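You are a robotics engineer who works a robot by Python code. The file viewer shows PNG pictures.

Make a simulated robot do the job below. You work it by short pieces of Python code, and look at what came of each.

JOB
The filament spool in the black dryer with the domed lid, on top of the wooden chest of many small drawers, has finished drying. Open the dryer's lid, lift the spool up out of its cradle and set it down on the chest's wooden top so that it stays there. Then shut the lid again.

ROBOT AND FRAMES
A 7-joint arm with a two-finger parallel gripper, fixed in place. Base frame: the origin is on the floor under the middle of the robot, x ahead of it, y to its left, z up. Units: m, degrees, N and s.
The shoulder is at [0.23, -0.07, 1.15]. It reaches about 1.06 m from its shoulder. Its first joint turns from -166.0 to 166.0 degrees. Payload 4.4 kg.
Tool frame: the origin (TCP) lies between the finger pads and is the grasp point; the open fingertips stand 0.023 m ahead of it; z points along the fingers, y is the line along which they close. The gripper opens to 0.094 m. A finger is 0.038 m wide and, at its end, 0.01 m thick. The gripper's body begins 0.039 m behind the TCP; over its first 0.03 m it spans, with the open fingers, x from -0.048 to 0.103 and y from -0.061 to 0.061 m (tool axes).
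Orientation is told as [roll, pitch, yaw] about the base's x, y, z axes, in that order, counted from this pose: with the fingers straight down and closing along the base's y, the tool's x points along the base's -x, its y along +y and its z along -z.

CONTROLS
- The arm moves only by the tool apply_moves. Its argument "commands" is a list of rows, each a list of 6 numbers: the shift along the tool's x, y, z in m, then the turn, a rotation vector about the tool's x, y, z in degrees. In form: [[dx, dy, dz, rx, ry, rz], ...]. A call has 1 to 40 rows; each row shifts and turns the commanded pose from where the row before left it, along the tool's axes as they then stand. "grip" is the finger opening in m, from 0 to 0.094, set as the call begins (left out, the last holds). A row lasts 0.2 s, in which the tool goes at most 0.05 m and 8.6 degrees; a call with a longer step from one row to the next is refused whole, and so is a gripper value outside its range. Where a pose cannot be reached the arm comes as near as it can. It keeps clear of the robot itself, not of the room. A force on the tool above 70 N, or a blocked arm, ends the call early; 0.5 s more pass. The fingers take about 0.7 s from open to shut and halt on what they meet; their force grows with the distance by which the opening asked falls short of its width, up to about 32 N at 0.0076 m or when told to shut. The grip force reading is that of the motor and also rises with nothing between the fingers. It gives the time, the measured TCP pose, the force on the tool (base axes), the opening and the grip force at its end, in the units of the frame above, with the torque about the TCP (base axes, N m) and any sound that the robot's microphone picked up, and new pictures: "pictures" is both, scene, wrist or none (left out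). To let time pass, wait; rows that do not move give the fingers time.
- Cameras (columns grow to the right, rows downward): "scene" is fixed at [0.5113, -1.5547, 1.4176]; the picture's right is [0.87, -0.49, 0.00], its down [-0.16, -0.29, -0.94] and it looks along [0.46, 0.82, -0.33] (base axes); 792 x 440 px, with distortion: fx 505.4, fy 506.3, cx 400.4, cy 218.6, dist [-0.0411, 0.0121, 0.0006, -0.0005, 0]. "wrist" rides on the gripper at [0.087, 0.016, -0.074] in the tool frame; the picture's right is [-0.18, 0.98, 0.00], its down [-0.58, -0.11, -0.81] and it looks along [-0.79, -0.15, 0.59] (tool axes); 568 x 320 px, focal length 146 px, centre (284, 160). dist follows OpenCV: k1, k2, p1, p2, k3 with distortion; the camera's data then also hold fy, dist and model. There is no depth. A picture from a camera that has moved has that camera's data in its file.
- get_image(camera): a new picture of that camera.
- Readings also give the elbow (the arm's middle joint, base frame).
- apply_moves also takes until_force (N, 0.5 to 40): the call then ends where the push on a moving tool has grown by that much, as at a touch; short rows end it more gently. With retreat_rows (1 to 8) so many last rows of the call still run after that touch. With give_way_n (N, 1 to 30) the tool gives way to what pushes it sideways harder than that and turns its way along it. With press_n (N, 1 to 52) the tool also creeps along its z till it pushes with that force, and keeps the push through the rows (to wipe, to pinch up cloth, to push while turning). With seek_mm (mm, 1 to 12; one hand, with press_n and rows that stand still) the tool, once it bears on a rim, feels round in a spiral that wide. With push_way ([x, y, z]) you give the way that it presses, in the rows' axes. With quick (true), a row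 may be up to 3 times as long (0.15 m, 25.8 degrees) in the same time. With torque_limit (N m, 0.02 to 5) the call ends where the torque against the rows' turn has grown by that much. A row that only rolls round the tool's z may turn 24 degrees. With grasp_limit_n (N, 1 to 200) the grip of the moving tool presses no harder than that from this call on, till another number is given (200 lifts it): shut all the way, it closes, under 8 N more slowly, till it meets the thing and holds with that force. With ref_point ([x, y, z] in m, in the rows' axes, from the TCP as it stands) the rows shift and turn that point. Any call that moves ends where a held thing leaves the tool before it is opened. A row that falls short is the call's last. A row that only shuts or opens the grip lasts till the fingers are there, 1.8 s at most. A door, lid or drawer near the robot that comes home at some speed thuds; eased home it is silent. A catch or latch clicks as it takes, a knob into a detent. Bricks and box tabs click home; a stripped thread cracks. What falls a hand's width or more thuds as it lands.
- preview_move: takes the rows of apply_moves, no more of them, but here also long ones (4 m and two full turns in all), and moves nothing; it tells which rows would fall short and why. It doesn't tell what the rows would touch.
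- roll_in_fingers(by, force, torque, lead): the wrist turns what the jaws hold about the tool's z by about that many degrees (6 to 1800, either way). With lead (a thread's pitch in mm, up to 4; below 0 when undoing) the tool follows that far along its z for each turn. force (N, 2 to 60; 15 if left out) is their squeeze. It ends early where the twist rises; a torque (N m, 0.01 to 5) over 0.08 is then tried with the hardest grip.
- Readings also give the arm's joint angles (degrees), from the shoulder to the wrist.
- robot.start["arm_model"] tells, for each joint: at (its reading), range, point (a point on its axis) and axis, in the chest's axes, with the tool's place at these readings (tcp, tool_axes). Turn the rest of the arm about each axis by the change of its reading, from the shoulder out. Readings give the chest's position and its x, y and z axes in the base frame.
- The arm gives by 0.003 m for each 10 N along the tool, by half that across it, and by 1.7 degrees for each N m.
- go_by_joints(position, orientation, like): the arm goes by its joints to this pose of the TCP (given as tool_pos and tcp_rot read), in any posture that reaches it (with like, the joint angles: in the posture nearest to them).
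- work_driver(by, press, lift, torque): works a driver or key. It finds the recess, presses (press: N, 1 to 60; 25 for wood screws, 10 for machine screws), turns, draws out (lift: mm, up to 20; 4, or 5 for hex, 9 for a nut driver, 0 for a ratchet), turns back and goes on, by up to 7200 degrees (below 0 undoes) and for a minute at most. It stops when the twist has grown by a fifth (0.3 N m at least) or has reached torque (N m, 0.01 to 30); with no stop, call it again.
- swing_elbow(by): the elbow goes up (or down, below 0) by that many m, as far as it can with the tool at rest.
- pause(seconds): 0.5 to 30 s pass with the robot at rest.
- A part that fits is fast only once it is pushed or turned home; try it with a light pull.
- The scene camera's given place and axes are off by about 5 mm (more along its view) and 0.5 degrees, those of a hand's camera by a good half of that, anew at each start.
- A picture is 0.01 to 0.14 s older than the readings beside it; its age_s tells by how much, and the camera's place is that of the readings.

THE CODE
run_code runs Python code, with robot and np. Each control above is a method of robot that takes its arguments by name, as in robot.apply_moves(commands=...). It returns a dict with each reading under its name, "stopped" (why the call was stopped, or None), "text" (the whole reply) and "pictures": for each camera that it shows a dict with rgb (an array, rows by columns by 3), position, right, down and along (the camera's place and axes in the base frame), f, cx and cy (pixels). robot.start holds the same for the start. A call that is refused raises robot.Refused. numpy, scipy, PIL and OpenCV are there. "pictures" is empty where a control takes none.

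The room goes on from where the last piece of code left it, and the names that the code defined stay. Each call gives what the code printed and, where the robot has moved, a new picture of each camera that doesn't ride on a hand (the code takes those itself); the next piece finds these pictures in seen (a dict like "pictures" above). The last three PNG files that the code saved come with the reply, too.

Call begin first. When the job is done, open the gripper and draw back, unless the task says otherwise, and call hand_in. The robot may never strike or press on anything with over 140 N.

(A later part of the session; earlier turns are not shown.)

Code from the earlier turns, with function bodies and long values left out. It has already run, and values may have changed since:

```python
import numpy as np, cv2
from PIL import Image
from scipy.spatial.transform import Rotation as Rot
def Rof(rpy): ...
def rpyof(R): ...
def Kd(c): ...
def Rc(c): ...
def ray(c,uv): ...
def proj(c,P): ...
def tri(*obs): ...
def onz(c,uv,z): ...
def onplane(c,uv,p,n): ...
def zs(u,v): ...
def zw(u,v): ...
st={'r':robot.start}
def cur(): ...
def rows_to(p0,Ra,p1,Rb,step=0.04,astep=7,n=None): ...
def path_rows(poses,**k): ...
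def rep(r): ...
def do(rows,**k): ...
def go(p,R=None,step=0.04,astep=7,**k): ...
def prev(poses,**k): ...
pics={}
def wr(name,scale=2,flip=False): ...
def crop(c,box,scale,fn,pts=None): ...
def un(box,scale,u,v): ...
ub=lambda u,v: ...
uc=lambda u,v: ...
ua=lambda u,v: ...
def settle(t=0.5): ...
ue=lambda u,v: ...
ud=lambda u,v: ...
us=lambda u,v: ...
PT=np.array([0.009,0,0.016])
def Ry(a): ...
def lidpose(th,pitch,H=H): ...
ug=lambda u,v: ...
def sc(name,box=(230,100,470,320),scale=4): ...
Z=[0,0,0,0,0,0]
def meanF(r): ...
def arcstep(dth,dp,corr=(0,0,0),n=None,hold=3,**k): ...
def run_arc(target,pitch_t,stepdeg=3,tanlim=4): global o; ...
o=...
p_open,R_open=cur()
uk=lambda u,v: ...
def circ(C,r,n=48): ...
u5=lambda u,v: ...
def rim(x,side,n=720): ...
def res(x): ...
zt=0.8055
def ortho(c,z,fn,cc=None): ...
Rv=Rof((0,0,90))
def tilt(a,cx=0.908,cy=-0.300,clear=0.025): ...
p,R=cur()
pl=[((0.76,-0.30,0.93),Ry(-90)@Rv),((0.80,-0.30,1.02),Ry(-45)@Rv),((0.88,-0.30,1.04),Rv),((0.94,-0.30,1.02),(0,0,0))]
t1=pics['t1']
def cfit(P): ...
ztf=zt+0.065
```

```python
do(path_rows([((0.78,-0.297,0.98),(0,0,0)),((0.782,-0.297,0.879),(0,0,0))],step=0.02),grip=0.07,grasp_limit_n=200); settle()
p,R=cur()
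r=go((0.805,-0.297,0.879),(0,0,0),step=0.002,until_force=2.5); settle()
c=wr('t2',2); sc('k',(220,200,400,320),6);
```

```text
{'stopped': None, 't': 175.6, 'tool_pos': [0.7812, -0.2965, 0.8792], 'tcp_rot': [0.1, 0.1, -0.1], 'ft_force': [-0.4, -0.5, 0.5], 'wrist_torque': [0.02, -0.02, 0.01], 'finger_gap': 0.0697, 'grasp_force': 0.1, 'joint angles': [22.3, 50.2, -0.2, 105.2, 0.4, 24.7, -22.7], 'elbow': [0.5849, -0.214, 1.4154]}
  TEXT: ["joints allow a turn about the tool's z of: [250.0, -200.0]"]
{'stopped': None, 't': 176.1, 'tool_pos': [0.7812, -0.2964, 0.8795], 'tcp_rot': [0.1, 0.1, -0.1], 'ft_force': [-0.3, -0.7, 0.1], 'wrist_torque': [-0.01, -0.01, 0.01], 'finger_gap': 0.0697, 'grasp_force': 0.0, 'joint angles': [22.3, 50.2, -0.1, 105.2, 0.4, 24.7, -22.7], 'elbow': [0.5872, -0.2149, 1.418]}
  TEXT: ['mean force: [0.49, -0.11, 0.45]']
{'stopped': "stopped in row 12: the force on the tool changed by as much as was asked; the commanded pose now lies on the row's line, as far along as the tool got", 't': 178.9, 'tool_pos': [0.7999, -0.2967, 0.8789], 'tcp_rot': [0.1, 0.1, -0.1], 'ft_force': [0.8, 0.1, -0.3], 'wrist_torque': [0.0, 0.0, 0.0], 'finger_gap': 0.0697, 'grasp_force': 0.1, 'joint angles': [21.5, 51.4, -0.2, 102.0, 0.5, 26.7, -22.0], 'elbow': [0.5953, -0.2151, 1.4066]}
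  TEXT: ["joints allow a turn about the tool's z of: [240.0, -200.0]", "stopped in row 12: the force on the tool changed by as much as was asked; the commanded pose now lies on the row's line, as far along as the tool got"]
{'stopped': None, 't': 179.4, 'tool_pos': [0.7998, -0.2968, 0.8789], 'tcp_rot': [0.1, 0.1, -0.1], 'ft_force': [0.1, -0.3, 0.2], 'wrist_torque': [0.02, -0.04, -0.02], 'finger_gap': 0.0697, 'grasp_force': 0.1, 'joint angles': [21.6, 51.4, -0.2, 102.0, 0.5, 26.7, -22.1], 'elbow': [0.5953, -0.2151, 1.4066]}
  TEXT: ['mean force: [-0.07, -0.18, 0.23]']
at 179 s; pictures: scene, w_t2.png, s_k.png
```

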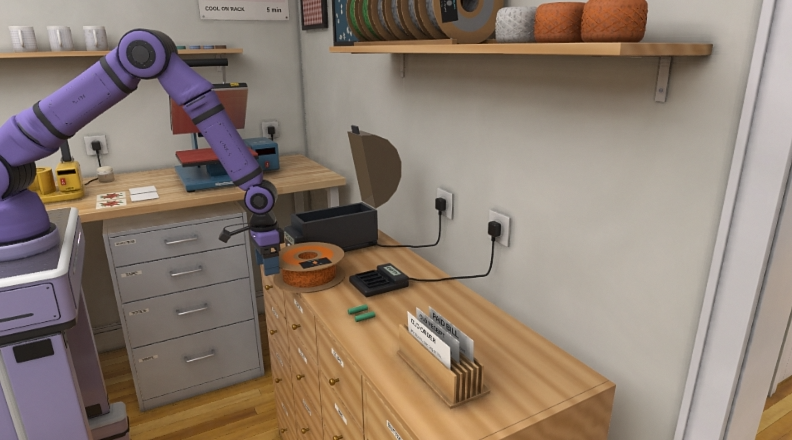

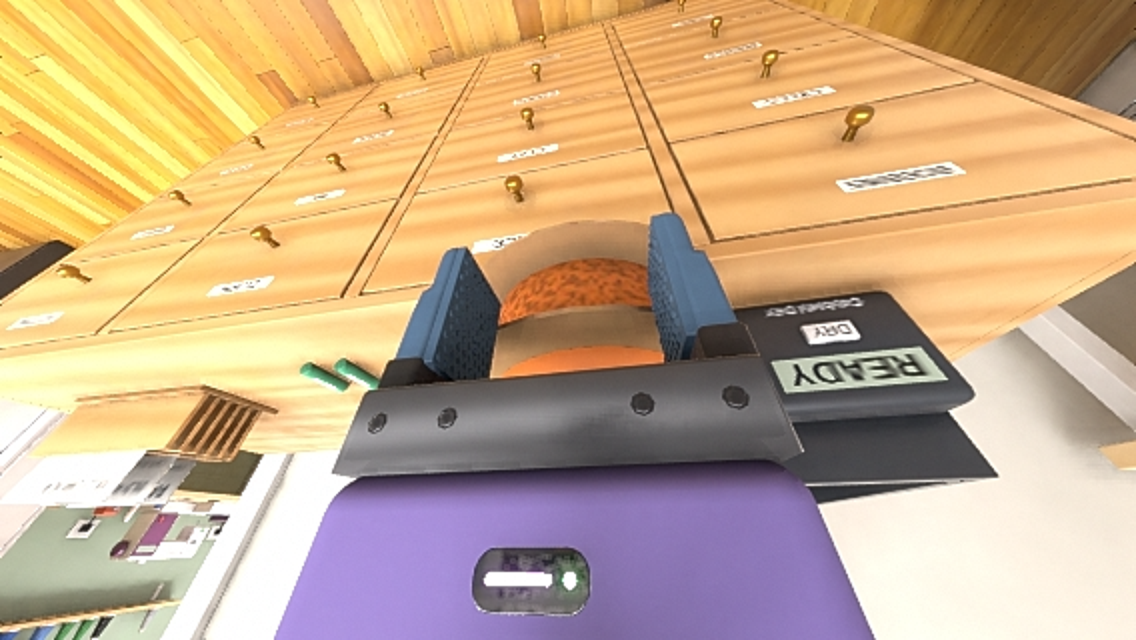

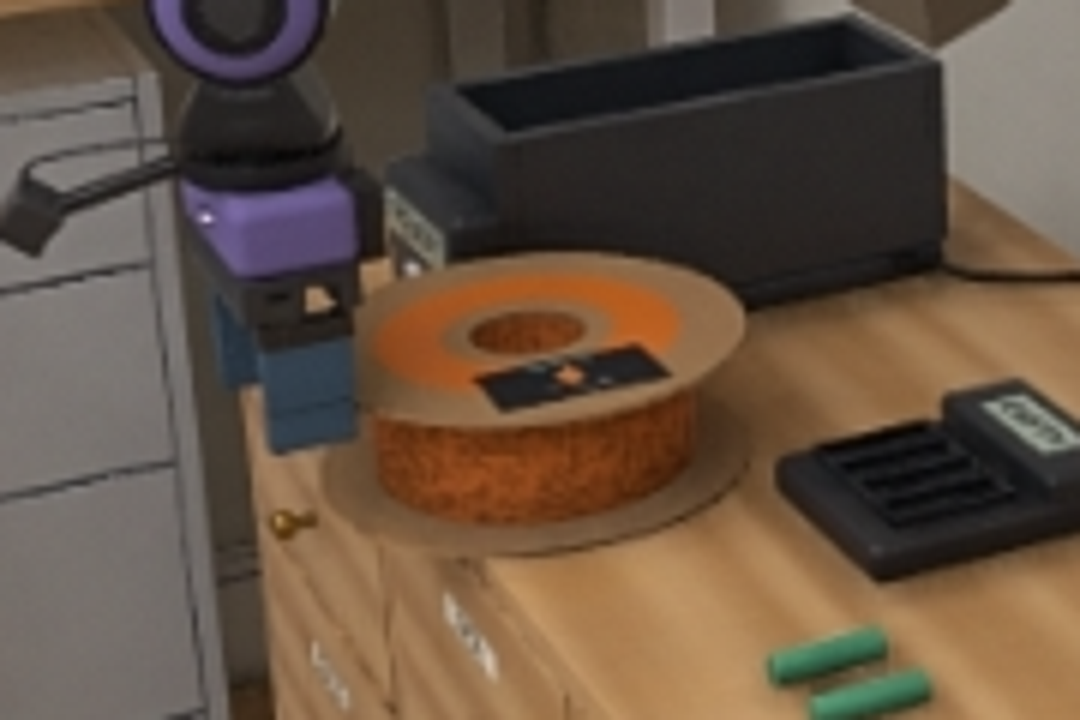

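```python
for x,y in [(0.812,-0.296),(0.824,-0.295),(0.835,-0.294)]:
    r=go((x,y,0.879),(0,0,0),step=0.0015,until_force=10)
    if r['stopped']: break
settle()
sc('k',(220,200,400,320),6);
do(path_rows([(cur()[0]+[-0.015,0,0],None),((0.82,-0.295,0.97),None),((1.0,-0.31,1.03),(0,0,0))],step=0.02),grip=0.094); settle()
t3=wr('t3',2)
```

```text
{'stopped': None, 't': 181.5, 'tool_pos': [0.8115, -0.2976, 0.8809], 'tcp_rot': [-0.4, 0.1, 0.0], 'ft_force': [-2.9, -0.2, -0.1], 'wrist_torque': [0.0, 0.03, -0.05], 'finger_gap': 0.0699, 'grasp_force': 0.7, 'joint angles': [20.5, 51.9, -0.9, 100.3, 0.3, 27.5, -21.2], 'elbow': [0.5987, -0.2065, 1.4066]}
  TEXT: ["joints allow a turn about the tool's z of: [240.0, -200.0]"]
{'stopped': None, 't': 183.6, 'tool_pos': [0.8251, -0.2939, 0.8778], 'tcp_rot': [-0.2, -0.1, 0.1], 'ft_force': [-0.7, -1.5, 1.6], 'wrist_torque': [-0.05, 0.05, -0.05], 'finger_gap': 0.0699, 'grasp_force': 0.4, 'joint angles': [20.3, 52.8, -0.4, 98.3, 0.5, 28.6, -21.2], 'elbow': [0.6006, -0.2068, 1.3979]}
  TEXT: ["joints allow a turn about the tool's z of: [240.0, -200.0]"]
{'stopped': None, 't': 185.4, 'tool_pos': [0.8347, -0.2939, 0.879], 'tcp_rot': [-0.1, 0.1, 0.4], 'ft_force': [-2.3, 0.3, 0.3], 'wrist_torque': [-0.04, 0.03, 0.0], 'finger_gap': 0.07, 'grasp_force': 0.5, 'joint angles': [20.0, 53.4, -0.4, 96.4, 0.5, 30.0, -21.0], 'elbow': [0.6053, -0.2047, 1.3958]}
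  TEXT: ["joints allow a turn about the tool's z of: [240.0, -200.0]"]
{'stopped': None, 't': 185.9, 'tool_pos': [0.8347, -0.2939, 0.879], 'tcp_rot': [-0.1, 0.1, 0.4], 'ft_force': [-1.5, 0.4, -0.2], 'wrist_torque': [-0.02, 0.03, -0.01], 'finger_gap': 0.07, 'grasp_force': 0.6, 'joint angles': [20.0, 53.4, -0.3, 96.4, 0.5, 30.0, -21.0], 'elbow': [0.6053, -0.2047, 1.3958]}
  TEXT: ['mean force: [-2.31, 0.02, 0.07]']
{'stopped': None, 't': 189.5, 'tool_pos': [1.0004, -0.311, 1.0285], 'tcp_rot': [0.3, -0.3, -0.2], 'ft_force': [0.3, 0.6, 0.0], 'wrist_torque': [-0.03, 0.01, 0.07], 'finger_gap': 0.0942, 'grasp_force': 0.2, 'joint angles': [17.5, 58.0, -0.1, 59.3, 0.5, 62.4, -17.7], 'elbow': [0.6277, -0.1983, 1.3602]}
  TEXT: ["joints allow a turn about the tool's z of: [210.0, -180.0]"]
{'stopped': None, 't': 190.0, 'tool_pos': [1.0, -0.3111, 1.0284], 'tcp_rot': [0.3, -0.4, -0.1], 'ft_force': [-0.1, -0.2, 0.1], 'wrist_torque': [0.0, 0.01, -0.01], 'finger_gap': 0.0942, 'grasp_force': 0.0, 'joint angles': [17.5, 58.0, -0.1, 59.4, 0.5, 62.3, -17.7], 'elbow': [0.628, -0.1971, 1.3624]}
  TEXT: ['mean force: [0.04, 0.01, -0.38]']
at 190 s; pictures: scene, s_k.png, w_t3.png
```

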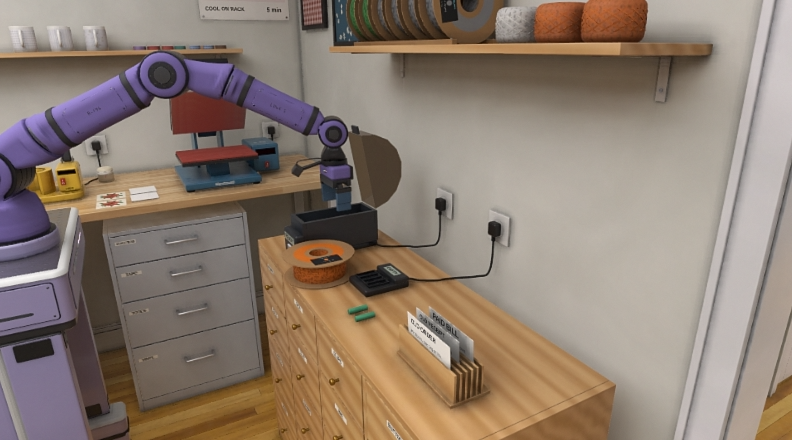

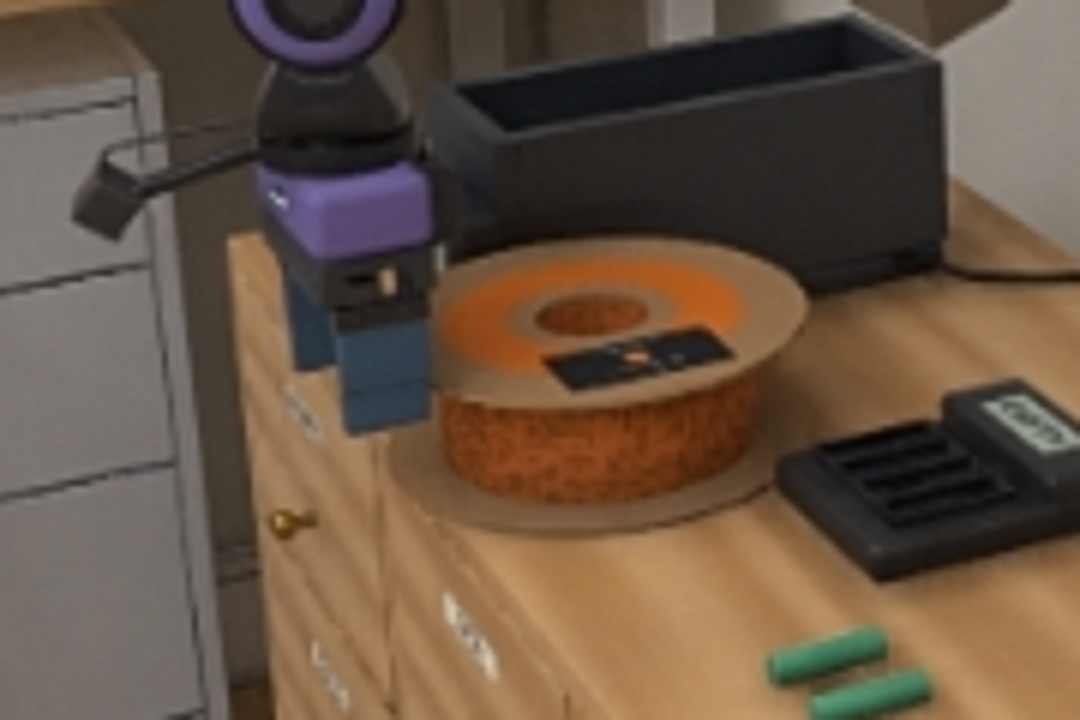

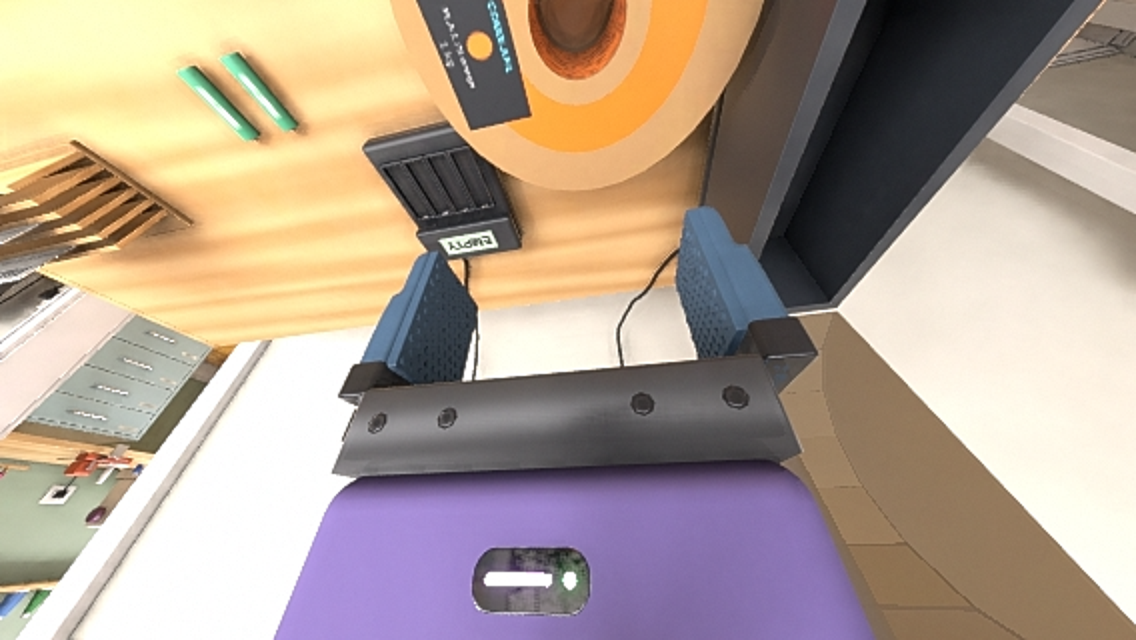

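```python
print('rim',cfit(np.array([onz(t3,zw(*uv),ztf) for uv in [(392,10),(410,60),(450,122),(505,170),(575,190),(650,168),(715,100),(750,35),(763,0)]])))
go((0.97,-0.45,1.0),(0,0,0),step=0.03); settle(); t4=wr('t4',2); crop(t4,(270,30,400,140),8,'a.png')
go((0.92,-0.211,1.03),(0,0,0),step=0.03); settle(); t5=wr('t5',2)
```

```text
rim (array([ 0.9444, -0.2955]), 0.1013)
{'stopped': None, 't': 191.4, 'tool_pos': [0.9708, -0.449, 0.9996], 'tcp_rot': [0.0, -0.1, 0.0], 'ft_force': [0.3, -0.2, -0.8], 'wrist_torque': [0.0, -0.03, -0.02], 'finger_gap': 0.0942, 'grasp_force': 0.1, 'joint angles': [27.2, 64.1, -0.1, 50.8, 0.2, 65.0, -27.2], 'elbow': [0.6209, -0.2715, 1.3158]}
  TEXT: ["joints allow a turn about the tool's z of: [220.0, -160.0]"]
{'stopped': None, 't': 191.9, 'tool_pos': [0.9705, -0.451, 1.001], 'tcp_rot': [-0.1, 0.0, -0.1], 'ft_force': [-0.2, 0.7, 0.8], 'wrist_torque': [0.01, -0.02, 0.02], 'finger_gap': 0.0942, 'grasp_force': 0.1, 'joint angles': [27.1, 64.0, -0.1, 50.8, 0.1, 65.0, -27.2], 'elbow': [0.6194, -0.2718, 1.3191]}
  TEXT: ['mean force: [-0.12, -0.56, -0.08]']
{'stopped': None, 't': 194.1, 'tool_pos': [0.9186, -0.2116, 1.0318], 'tcp_rot': [-0.1, 0.0, -0.1], 'ft_force': [0.3, -0.1, 0.3], 'wrist_torque': [0.05, 0.0, 0.01], 'finger_gap': 0.0942, 'grasp_force': 0.0, 'joint angles': [11.3, 45.2, -0.5, 85.6, 0.3, 49.0, -11.7], 'elbow': [0.584, -0.1416, 1.4496]}
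  TEXT: ["joints allow a turn about the tool's z of: [220.0, -200.0]"]
{'stopped': None, 't': 194.6, 'tool_pos': [0.9182, -0.2125, 1.0311], 'tcp_rot': [-0.1, 0.0, 0.0], 'ft_force': [-0.5, 0.0, -0.3], 'wrist_torque': [0.0, -0.01, 0.03], 'finger_gap': 0.0942, 'grasp_force': 0.2, 'joint angles': [11.3, 45.3, -0.4, 85.5, 0.3, 49.1, -11.8], 'elbow': [0.5838, -0.1427, 1.451]}
  TEXT: ['mean force: [-0.15, 0.13, -0.28]']
at 195 s; pictures: scene, w_t4.png, a.png, w_t5.png
```

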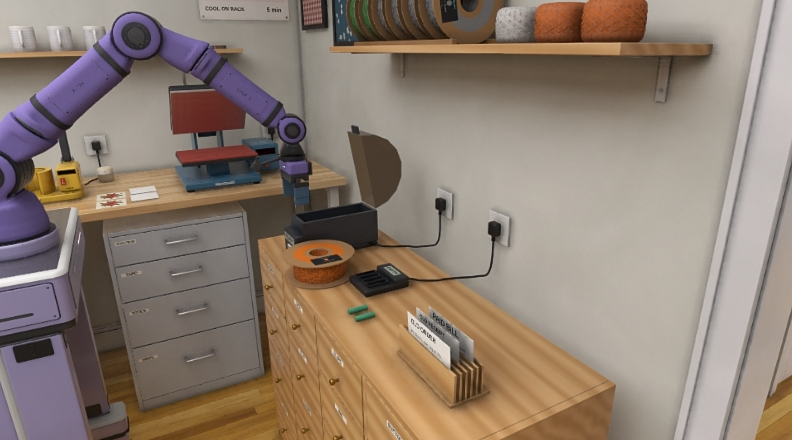

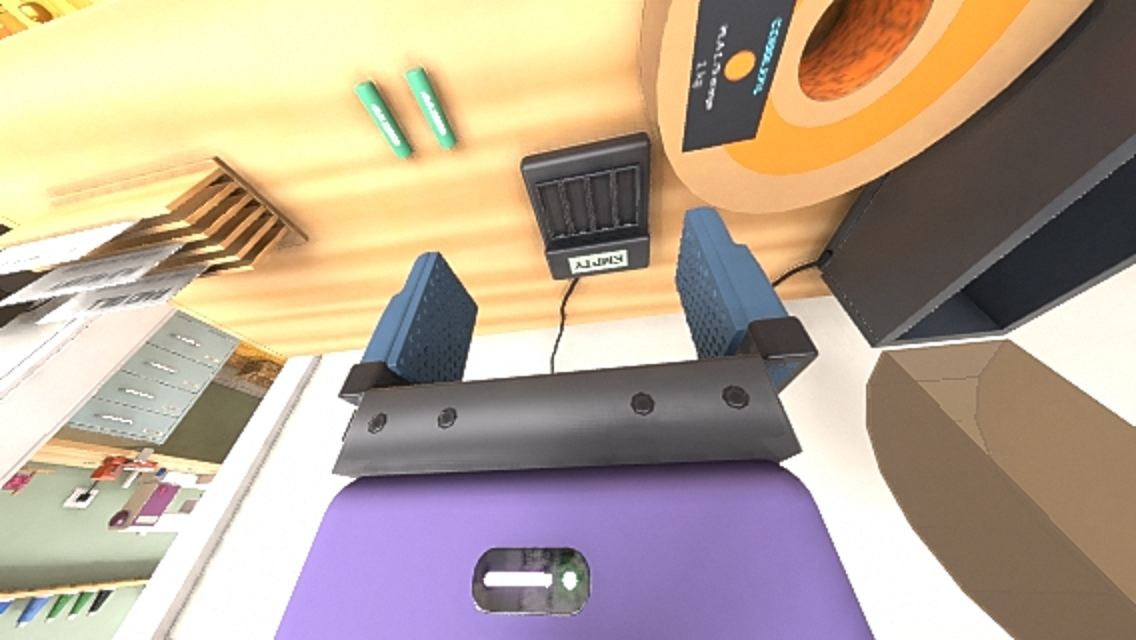

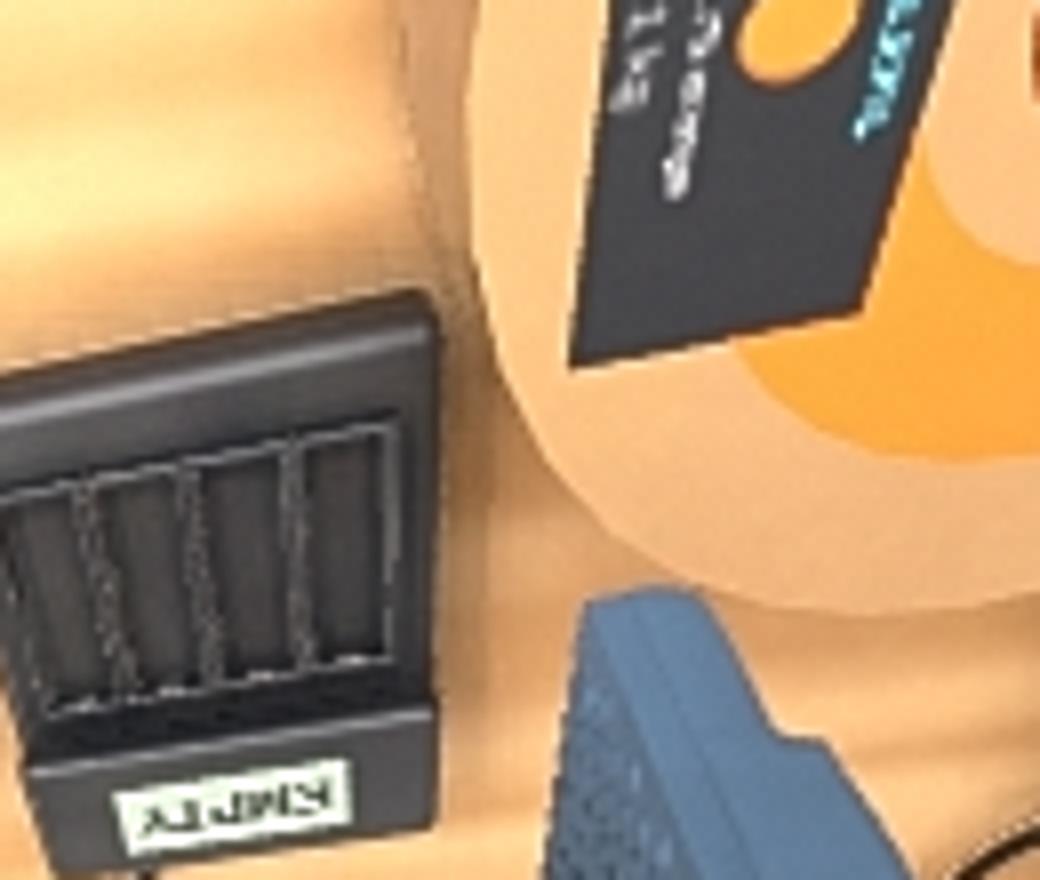

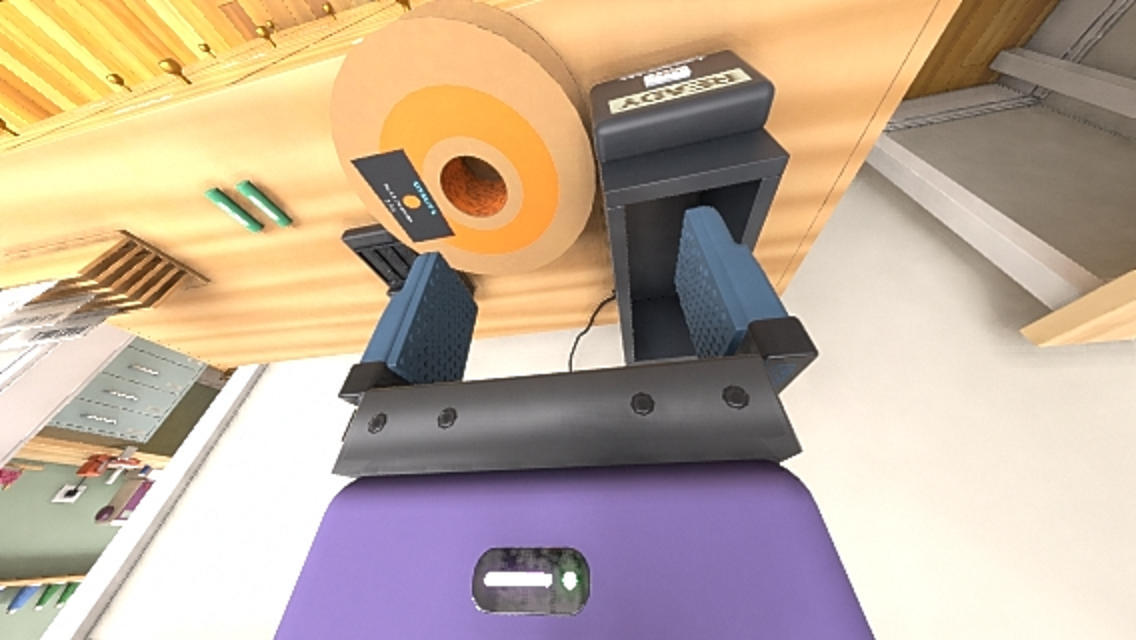

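```python
Ro=Rof((0,-68.7,1.0))
pl=[((0.93,-0.17,1.15),(0,-25,0)),(p_open+[-0.10,0,0.03],Ro),(p_open+[-0.04,0,0.014],Ro)]
prev(pl)
do(path_rows(pl,step=0.03,astep=5),grip=0.06); settle()
c=wr('cl1',2); sc('k',(260,90,440,290),5);
```

```text
every row is in reach
{'stopped': None, 't': 198.6, 'tool_pos': [1.096, -0.1276, 1.2079], 'tcp_rot': [-0.1, -68.7, 0.9], 'ft_force': [0.2, -0.3, 0.2], 'wrist_torque': [0.02, 0.01, -0.03], 'finger_gap': 0.06, 'grasp_force': 0.0, 'joint angles': [16.2, 42.0, 17.9, 83.8, 5.2, -12.9, -17.5], 'elbow': [0.5611, -0.1512, 1.4705]}
  TEXT: ["joints allow a turn about the tool's z of: [330.0, -320.0]"]
{'stopped': None, 't': 199.1, 'tool_pos': [1.0959, -0.1274, 1.2077], 'tcp_rot': [-0.1, -68.7, 0.9], 'ft_force': [0.4, -0.4, 0.2], 'wrist_torque': [0.0, -0.02, 0.01], 'finger_gap': 0.06, 'grasp_force': 0.1, 'joint angles': [16.2, 42.0, 18.0, 83.9, 5.2, -13.0, -17.5], 'elbow': [0.5611, -0.1512, 1.4705]}
  TEXT: ['mean force: [-0.21, 0.01, -0.19]']
at 199 s; pictures: scene, w_cl1.png, s_k.png
```

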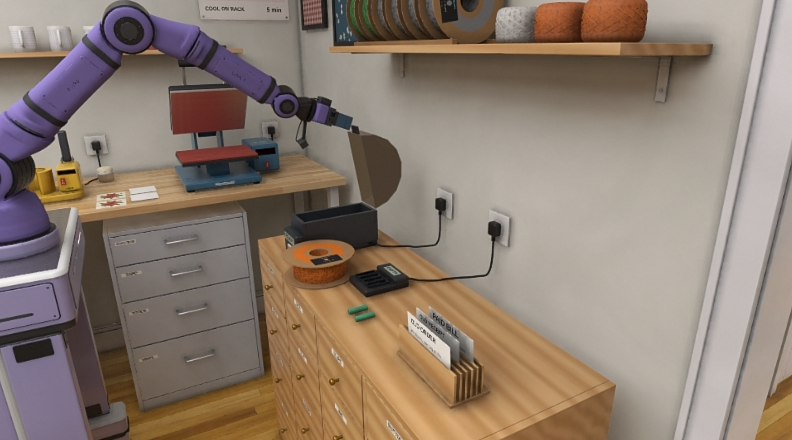

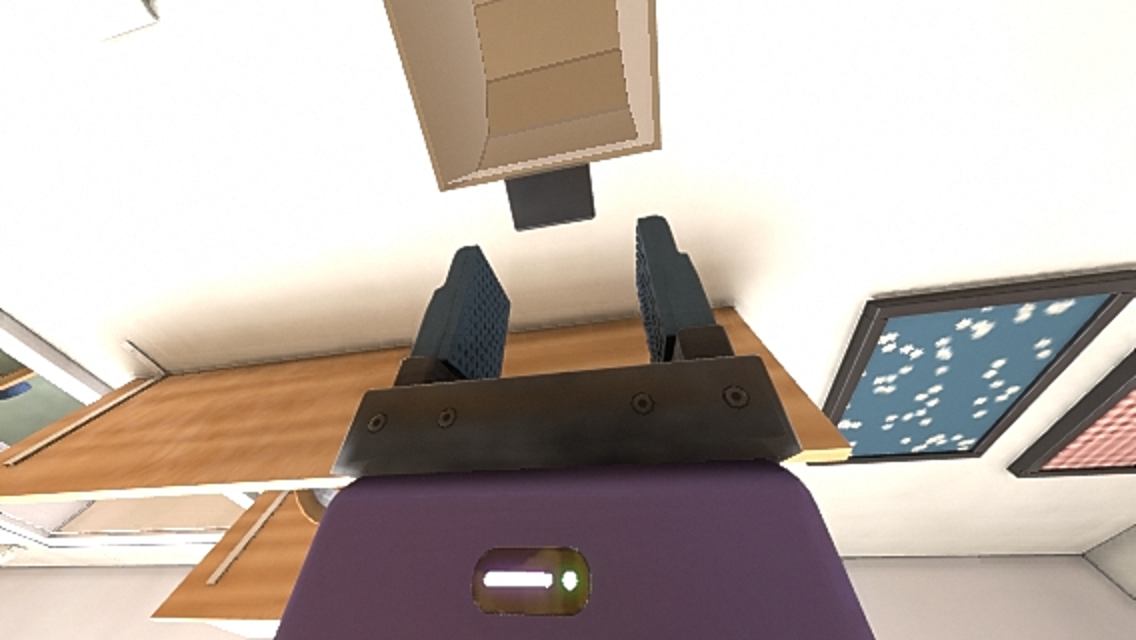

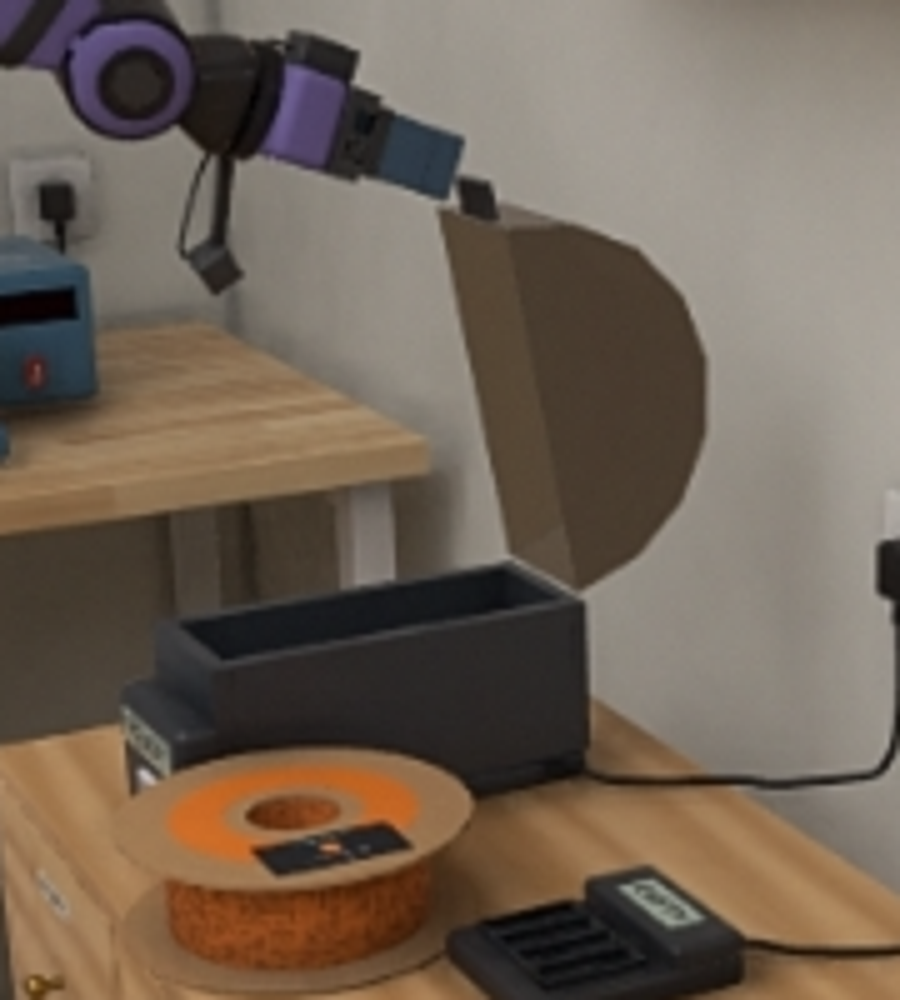

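```python
tg=p_open+[0,-0.0005,0]
go(tg+[-0.004,0,0.001],Ro,step=0.004,until_force=3); settle()
go(tg,Ro,step=0.002,until_force=3); settle()
c=wr('cl2',2)
Image.fromarray(np.hstack([np.array(Image.fromarray(x['rgb'][80:180,220:350]).resize((780,600),Image.BICUBIC)) for x in (pics['open_held'],c)])).save('a.png')
```

```text
{'stopped': None, 't': 201.4, 'tool_pos': [1.1282, -0.1326, 1.1978], 'tcp_rot': [-0.1, -68.5, 1.3], 'ft_force': [0.5, -0.3, -0.3], 'wrist_torque': [-0.02, -0.04, -0.03], 'finger_gap': 0.06, 'grasp_force': 0.0, 'joint angles': [15.5, 46.6, 17.9, 76.6, 4.3, -10.0, -17.8], 'elbow': [0.587, -0.1576, 1.4395]}
  TEXT: ["joints allow a turn about the tool's z of: [330.0, -320.0]"]
{'stopped': None, 't': 201.9, 'tool_pos': [1.1281, -0.1326, 1.1981], 'tcp_rot': [-0.1, -68.6, 1.3], 'ft_force': [0.4, 0.2, -0.5], 'wrist_torque': [-0.01, 0.0, -0.03], 'finger_gap': 0.06, 'grasp_force': 0.0, 'joint angles': [15.5, 46.6, 17.9, 76.6, 4.3, -10.1, -17.8], 'elbow': [0.587, -0.1576, 1.4395]}
  TEXT: ['mean force: [0.0, -0.18, -0.09]']
{'stopped': None, 't': 203.0, 'tool_pos': [1.135, -0.1324, 1.1931], 'tcp_rot': [0.8, -68.7, 0.3], 'ft_force': [-0.5, 0.3, -0.2], 'wrist_torque': [-0.01, 0.02, -0.02], 'finger_gap': 0.06, 'grasp_force': 0.2, 'joint angles': [15.0, 47.4, 17.3, 75.5, 4.8, -10.0, -17.6], 'elbow': [0.5939, -0.1547, 1.4347]}
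  TEXT: ["joints allow a turn about the tool's z of: [330.0, -320.0]"]
{'stopped': None, 't': 203.5, 'tool_pos': [1.135, -0.1323, 1.193], 'tcp_rot': [0.8, -68.7, 0.3], 'ft_force': [-0.8, 0.9, 0.1], 'wrist_torque': [-0.03, 0.02, 0.01], 'finger_gap': 0.06, 'grasp_force': 0.1, 'joint angles': [15.0, 47.4, 17.3, 75.5, 4.8, -10.0, -17.6], 'elbow': [0.5939, -0.1547, 1.4347]}
  TEXT: ['mean force: [-0.23, -0.02, -0.13]']
at 203 s; pictures: scene, w_cl2.png, a.png
```

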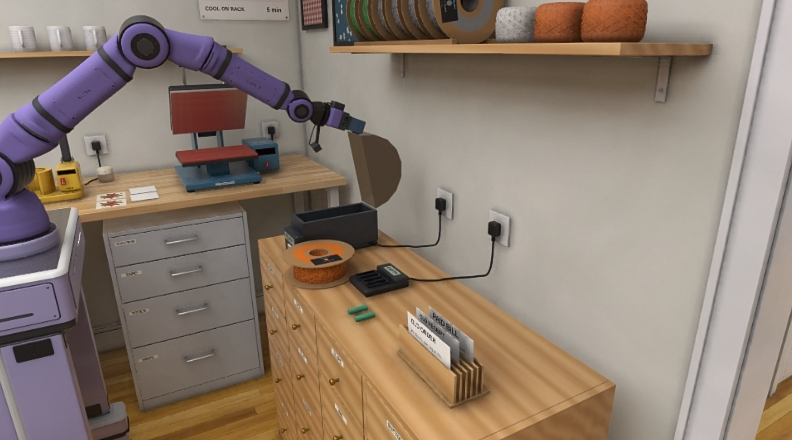

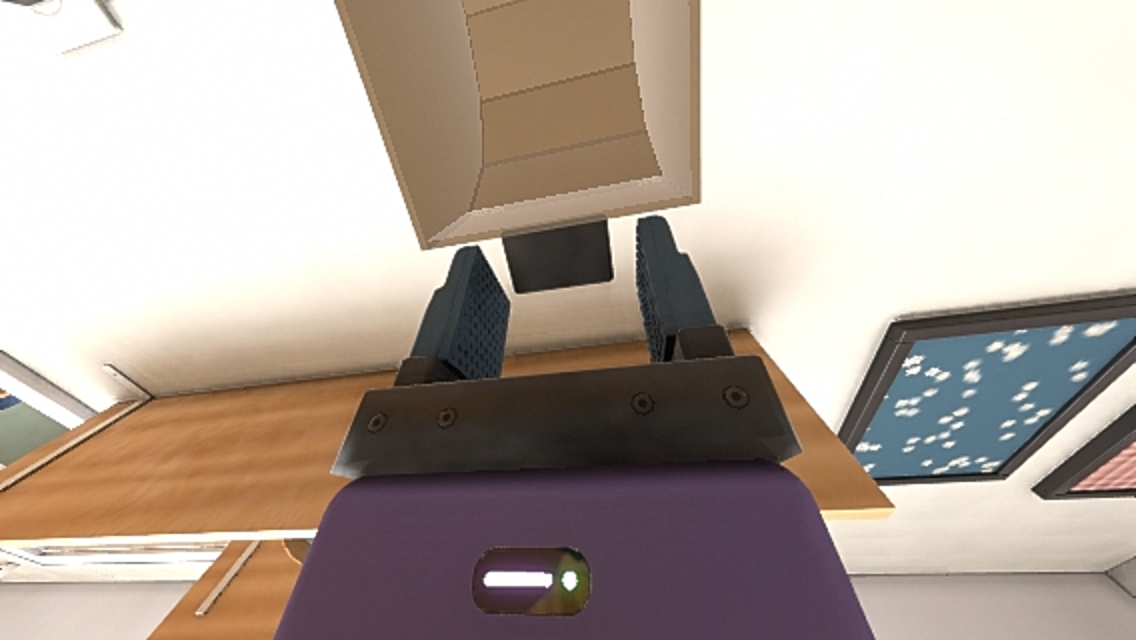

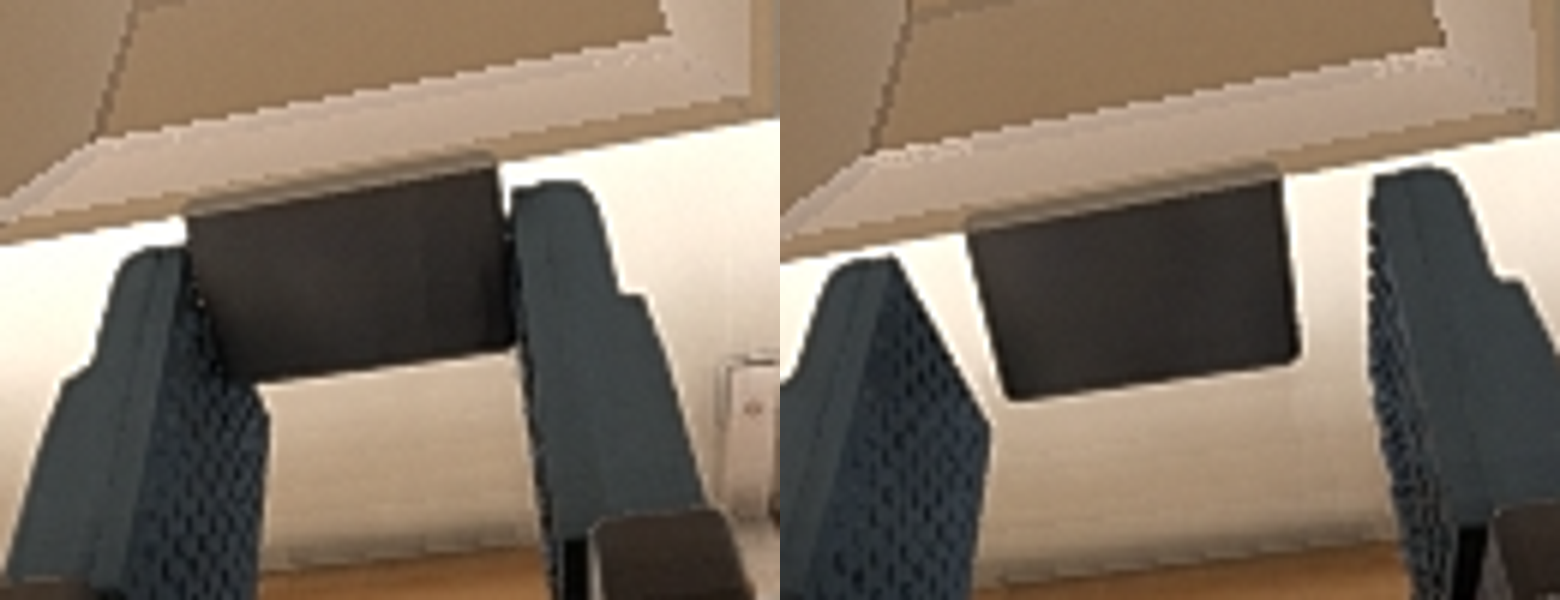

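```python
do([[0,0.0005,-0.002,0,0,0],Z]); 
do([Z]*6,grip=0.0,grasp_limit_n=9); r=settle(1)
p,R=cur();P=p+R@PT;H=np.array([1.186,P[1],0.9245]);L={'th':79.,'pitch':-68.7};P0=H+Ry(-79)@(P-H);print(P,P0)
YAW=Rot.from_euler('z',1.2,degrees=True).as_matrix()
def lidpose(th,pitch,H):
    P=H+YAW@Ry(th)@(P0-H); R=YAW@Rof((0,pitch,0)); return P-R@PT,R
def run_arc(target,pitch_t,stepdeg=3,tanlim=4):
    global o
    while abs(target-L['th'])>0.01:
        rem=target-L['th']; dth=np.sign(rem)*min(abs(rem),stepdeg); dp=(pitch_t-L['pitch'])*dth/rem
        corr=np.clip(0.00018*o[1],-0.002,0.002)*o[4]+np.array([0,np.clip(0.0002*o[3],-0.0015,0.0015),0])
        o=arcstep(dth,dp,corr,until_force=7)
        if o[0] or abs(o[2])>tanlim or abs(o[1])>7 or st['r']['finger_gap']<0.036: print('halt');return False
    return True
Fm=meanF(r);o=(None,0,0,Fm[1],np.array([0,0,1.]))
if 0.037<r['finger_gap']<0.043: run_arc(55,-69)
c=wr('cl3',2); sc('k',(260,90,440,290),5);
```

```text
{'stopped': None, 't': 203.9, 'tool_pos': [1.1333, -0.1313, 1.1944], 'tcp_rot': [0.8, -68.7, 0.3], 'ft_force': [0.6, -0.3, -0.5], 'wrist_torque': [0.01, -0.01, 0.0], 'finger_gap': 0.06, 'grasp_force': 0.0, 'joint angles': [14.9, 47.2, 17.2, 75.8, 4.8, -10.1, -17.6], 'elbow': [0.5863, -0.1539, 1.4384]}
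  TEXT: ["joints allow a turn about the tool's z of: [330.0, -320.0]"]
{'stopped': None, 't': 206.7, 'tool_pos': [1.132, -0.1321, 1.1944], 'tcp_rot': [0.6, -68.8, 0.4], 'ft_force': [0.3, -1.9, 1.6], 'wrist_torque': [-0.03, -0.02, -0.04], 'finger_gap': 0.0398, 'grasp_force': 9.0, 'joint angles': [15.0, 47.1, 17.3, 76.0, 4.7, -10.4, -17.6], 'elbow': [0.5888, -0.1526, 1.4365]}
  TEXT: ['mean force: [0.38, -1.01, 0.78]', "joints allow a turn about the tool's z of: [330.0, -320.0]"]
{'stopped': None, 't': 207.7, 'tool_pos': [1.132, -0.132, 1.1943], 'tcp_rot': [0.6, -68.8, 0.4], 'ft_force': [0.4, -2.1, 1.3], 'wrist_torque': [0.0, -0.03, 0.02], 'finger_gap': 0.0398, 'grasp_force': 9.7, 'joint angles': [15.0, 47.1, 17.3, 76.0, 4.7, -10.4, -17.6], 'elbow': [0.5888, -0.1526, 1.4365]}
  TEXT: ['mean force: [0.21, -2.13, 1.88]']
[ 1.14366029 -0.13175104  1.18012341] [ 0.92699431 -0.13175104  0.93171343]
th 76.0 meas 75.7 pitch -68.7 P [ 1.1289 -0.1309  1.1782] r 0.2601 Frad 1.04 Ftan 1.14 Fy -2.12 T [-0.05, -0.12, 0.15] gap 0.04 9.8 None []
th 73.0 meas 72.8 pitch -68.8 P [ 1.1163 -0.131   1.1745] r 0.2596 Frad -0.51 Ftan 0.93 Fy 0.03 T [0.0, -0.01, 0.23] gap 0.04 9.6 None []
th 70.0 meas 69.8 pitch -68.8 P [ 1.1029 -0.1323  1.172 ] r 0.2610 Frad -0.35 Ftan 0.66 Fy -2.05 T [-0.11, -0.11, 0.06] gap 0.04 9.7 None []
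th 67.0 meas 67.1 pitch -68.8 P [ 1.0917 -0.1322  1.1657] r 0.2590 Frad -0.19 Ftan 0.73 Fy -0.81 T [-0.07, -0.11, 0.01] gap 0.04 10.0 None []
th 64.0 meas 63.8 pitch -68.9 P [ 1.0778 -0.1328  1.1613] r 0.2604 Frad -0.85 Ftan 2.13 Fy -2.01 T [-0.07, -0.11, 0.03] gap 0.04 9.5 None []
th 61.0 meas 60.9 pitch -68.9 P [ 1.0657 -0.133   1.1557] r 0.2607 Frad -1.04 Ftan 1.78 Fy 0.68 T [-0.11, 0.04, -0.03] gap 0.04 9.7 None []
th 58.0 meas 58.1 pitch -69.0 P [ 1.0541 -0.1337  1.1499] r 0.2611 Frad 0.09 Ftan 0.60 Fy -0.39 T [-0.02, -0.16, 0.02] gap 0.0397 9.5 None []
th 55.0 meas 55.0 pitch -69.0 P [ 1.044  -0.1334  1.14  ] r 0.2580 Frad -0.32 Ftan -0.08 Fy -2.38 T [-0.07, -0.07, 0.04] gap 0.0397 9.6 None []
at 221 s; pictures: scene, w_cl3.png, s_k.png
```

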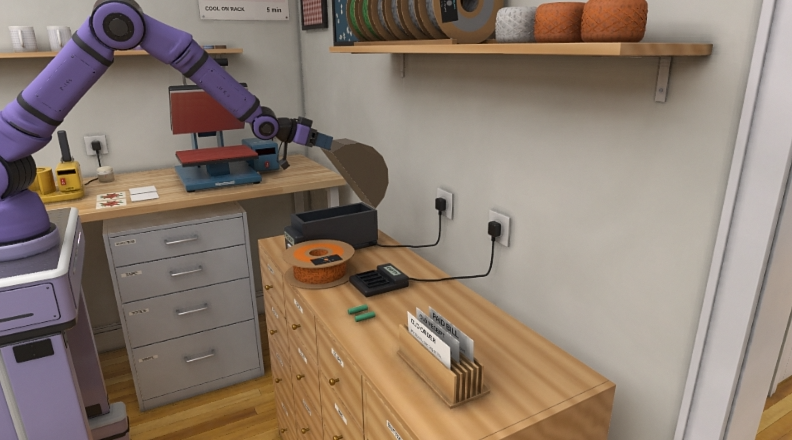

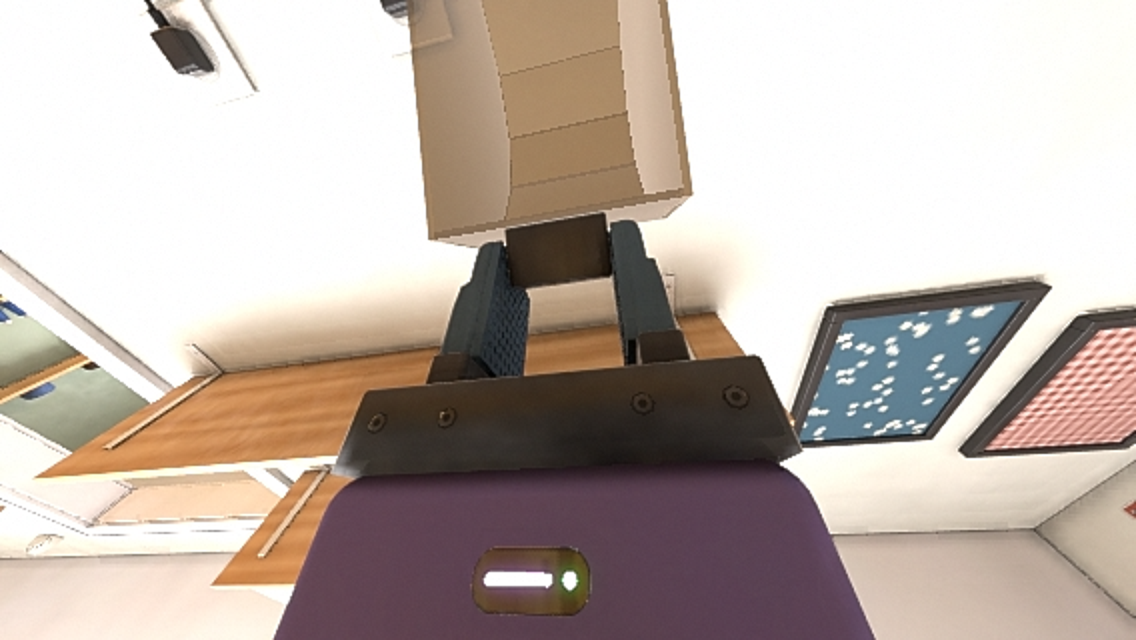

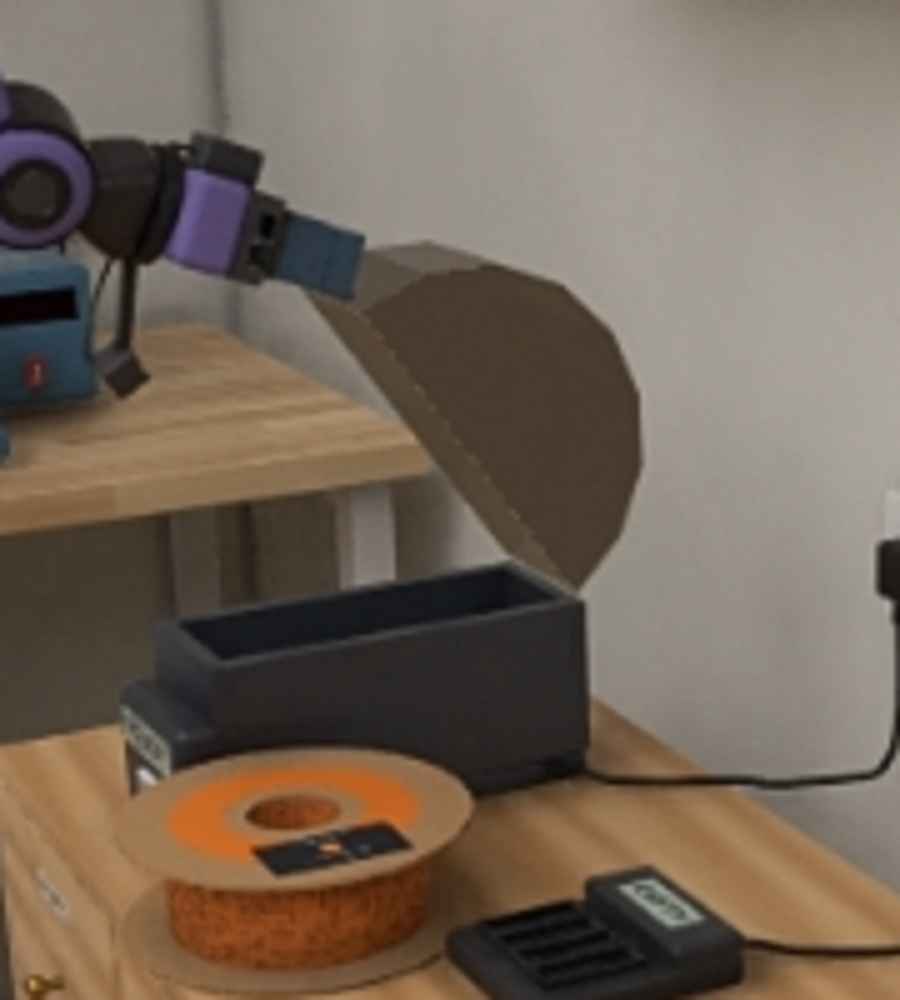

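```python
ok=run_arc(28,-74)
if ok: ok=run_arc(7,-79)
c=wr('cl4',2); crop(c,(200,60,380,200),6,'a.png'); sc('k',(230,130,410,300),6);
```

```text
th 52.0 meas 51.7 pitch -69.6 P [ 1.0311 -0.1342  1.1325] r 0.2594 Frad 2.44 Ftan 0.73 Fy -2.14 T [-0.05, -0.12, -0.01] gap 0.0397 9.9 None []
th 49.0 meas 48.9 pitch -70.1 P [ 1.0207 -0.1346  1.1252] r 0.2600 Frad 0.70 Ftan 0.71 Fy 2.20 T [0.05, -0.14, 0.01] gap 0.0398 9.3 None []
th 46.0 meas 45.7 pitch -70.7 P [ 1.01   -0.1357  1.1152] r 0.2595 Frad -0.92 Ftan 1.15 Fy 2.35 T [0.08, -0.15, 0.09] gap 0.0396 9.7 None []
th 43.0 meas 42.8 pitch -71.2 P [ 1.0006 -0.1344  1.1063] r 0.2596 Frad -2.29 Ftan 2.08 Fy 2.13 T [0.03, -0.15, 0.05] gap 0.0396 9.8 None []
th 40.0 meas 39.8 pitch -71.8 P [ 0.9901 -0.1351  1.0969] r 0.2609 Frad -0.96 Ftan 1.12 Fy 2.41 T [0.09, -0.13, 0.0] gap 0.0396 9.5 None []
th 37.0 meas 37.1 pitch -72.3 P [ 0.9838 -0.1348  1.0863] r 0.2589 Frad -1.00 Ftan 0.62 Fy -2.18 T [-0.01, -0.1, 0.04] gap 0.0396 9.1 None []
th 34.0 meas 33.4 pitch -72.9 P [ 0.9738 -0.1349  1.0732] r 0.2591 Frad -0.60 Ftan 0.66 Fy -1.86 T [-0.07, -0.08, -0.07] gap 0.0396 9.6 None []
th 31.0 meas 31.0 pitch -73.4 P [ 0.9665 -0.1342  1.0651] r 0.2607 Frad -2.03 Ftan 1.43 Fy -1.27 T [0.01, -0.13, -0.02] gap 0.0396 10.1 None []
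th 28.0 meas 27.7 pitch -74.0 P [ 0.9594 -0.1347  1.0514] r 0.2597 Frad 1.56 Ftan -0.02 Fy -1.43 T [0.0, -0.07, 0.0] gap 0.0396 9.2 None []
th 25.0 meas 24.6 pitch -74.7 P [ 0.9521 -0.1355  1.0394] r 0.2606 Frad -1.30 Ftan 0.53 Fy -1.50 T [0.0, -0.04, 0.22] gap 0.0396 9.7 None []
th 22.0 meas 22.0 pitch -75.4 P [ 0.9488 -0.1355  1.0279] r 0.2587 Frad 0.92 Ftan 0.38 Fy -0.21 T [-0.12, -0.05, -0.11] gap 0.0396 9.4 None []
th 19.0 meas 18.8 pitch -76.1 P [ 0.9428 -0.1351  1.015 ] r 0.2595 Frad 0.68 Ftan 0.23 Fy -0.46 T [0.02, -0.06, 0.21] gap 0.0396 9.4 None []
th 16.0 meas 16.2 pitch -76.9 P [ 0.9395 -0.1354  1.0038] r 0.2589 Frad 2.46 Ftan 0.26 Fy -0.03 T [-0.01, -0.04, 0.08] gap 0.0398 9.7 None []
th 13.0 meas 12.9 pitch -77.6 P [ 0.9346 -0.1352  0.9896] r 0.2597 Frad -1.82 Ftan 0.39 Fy -1.10 T [0.03, -0.1, 0.26] gap 0.0398 9.2 None []
th 10.0 meas 9.7 pitch -78.3 P [ 0.9312 -0.1354  0.9753] r 0.2598 Frad -3.34 Ftan 0.83 Fy -2.62 T [-0.01, -0.1, 0.05] gap 0.0398 9.5 None []
th 7.0 meas 6.7 pitch -79.0 P [ 0.9293 -0.1358  0.9619] r 0.2594 Frad -2.65 Ftan 0.20 Fy 0.39 T [-0.05, -0.12, -0.01] gap 0.0398 8.9 None []
at 249 s; pictures: scene, w_cl4.png, a.png, s_k.png
```

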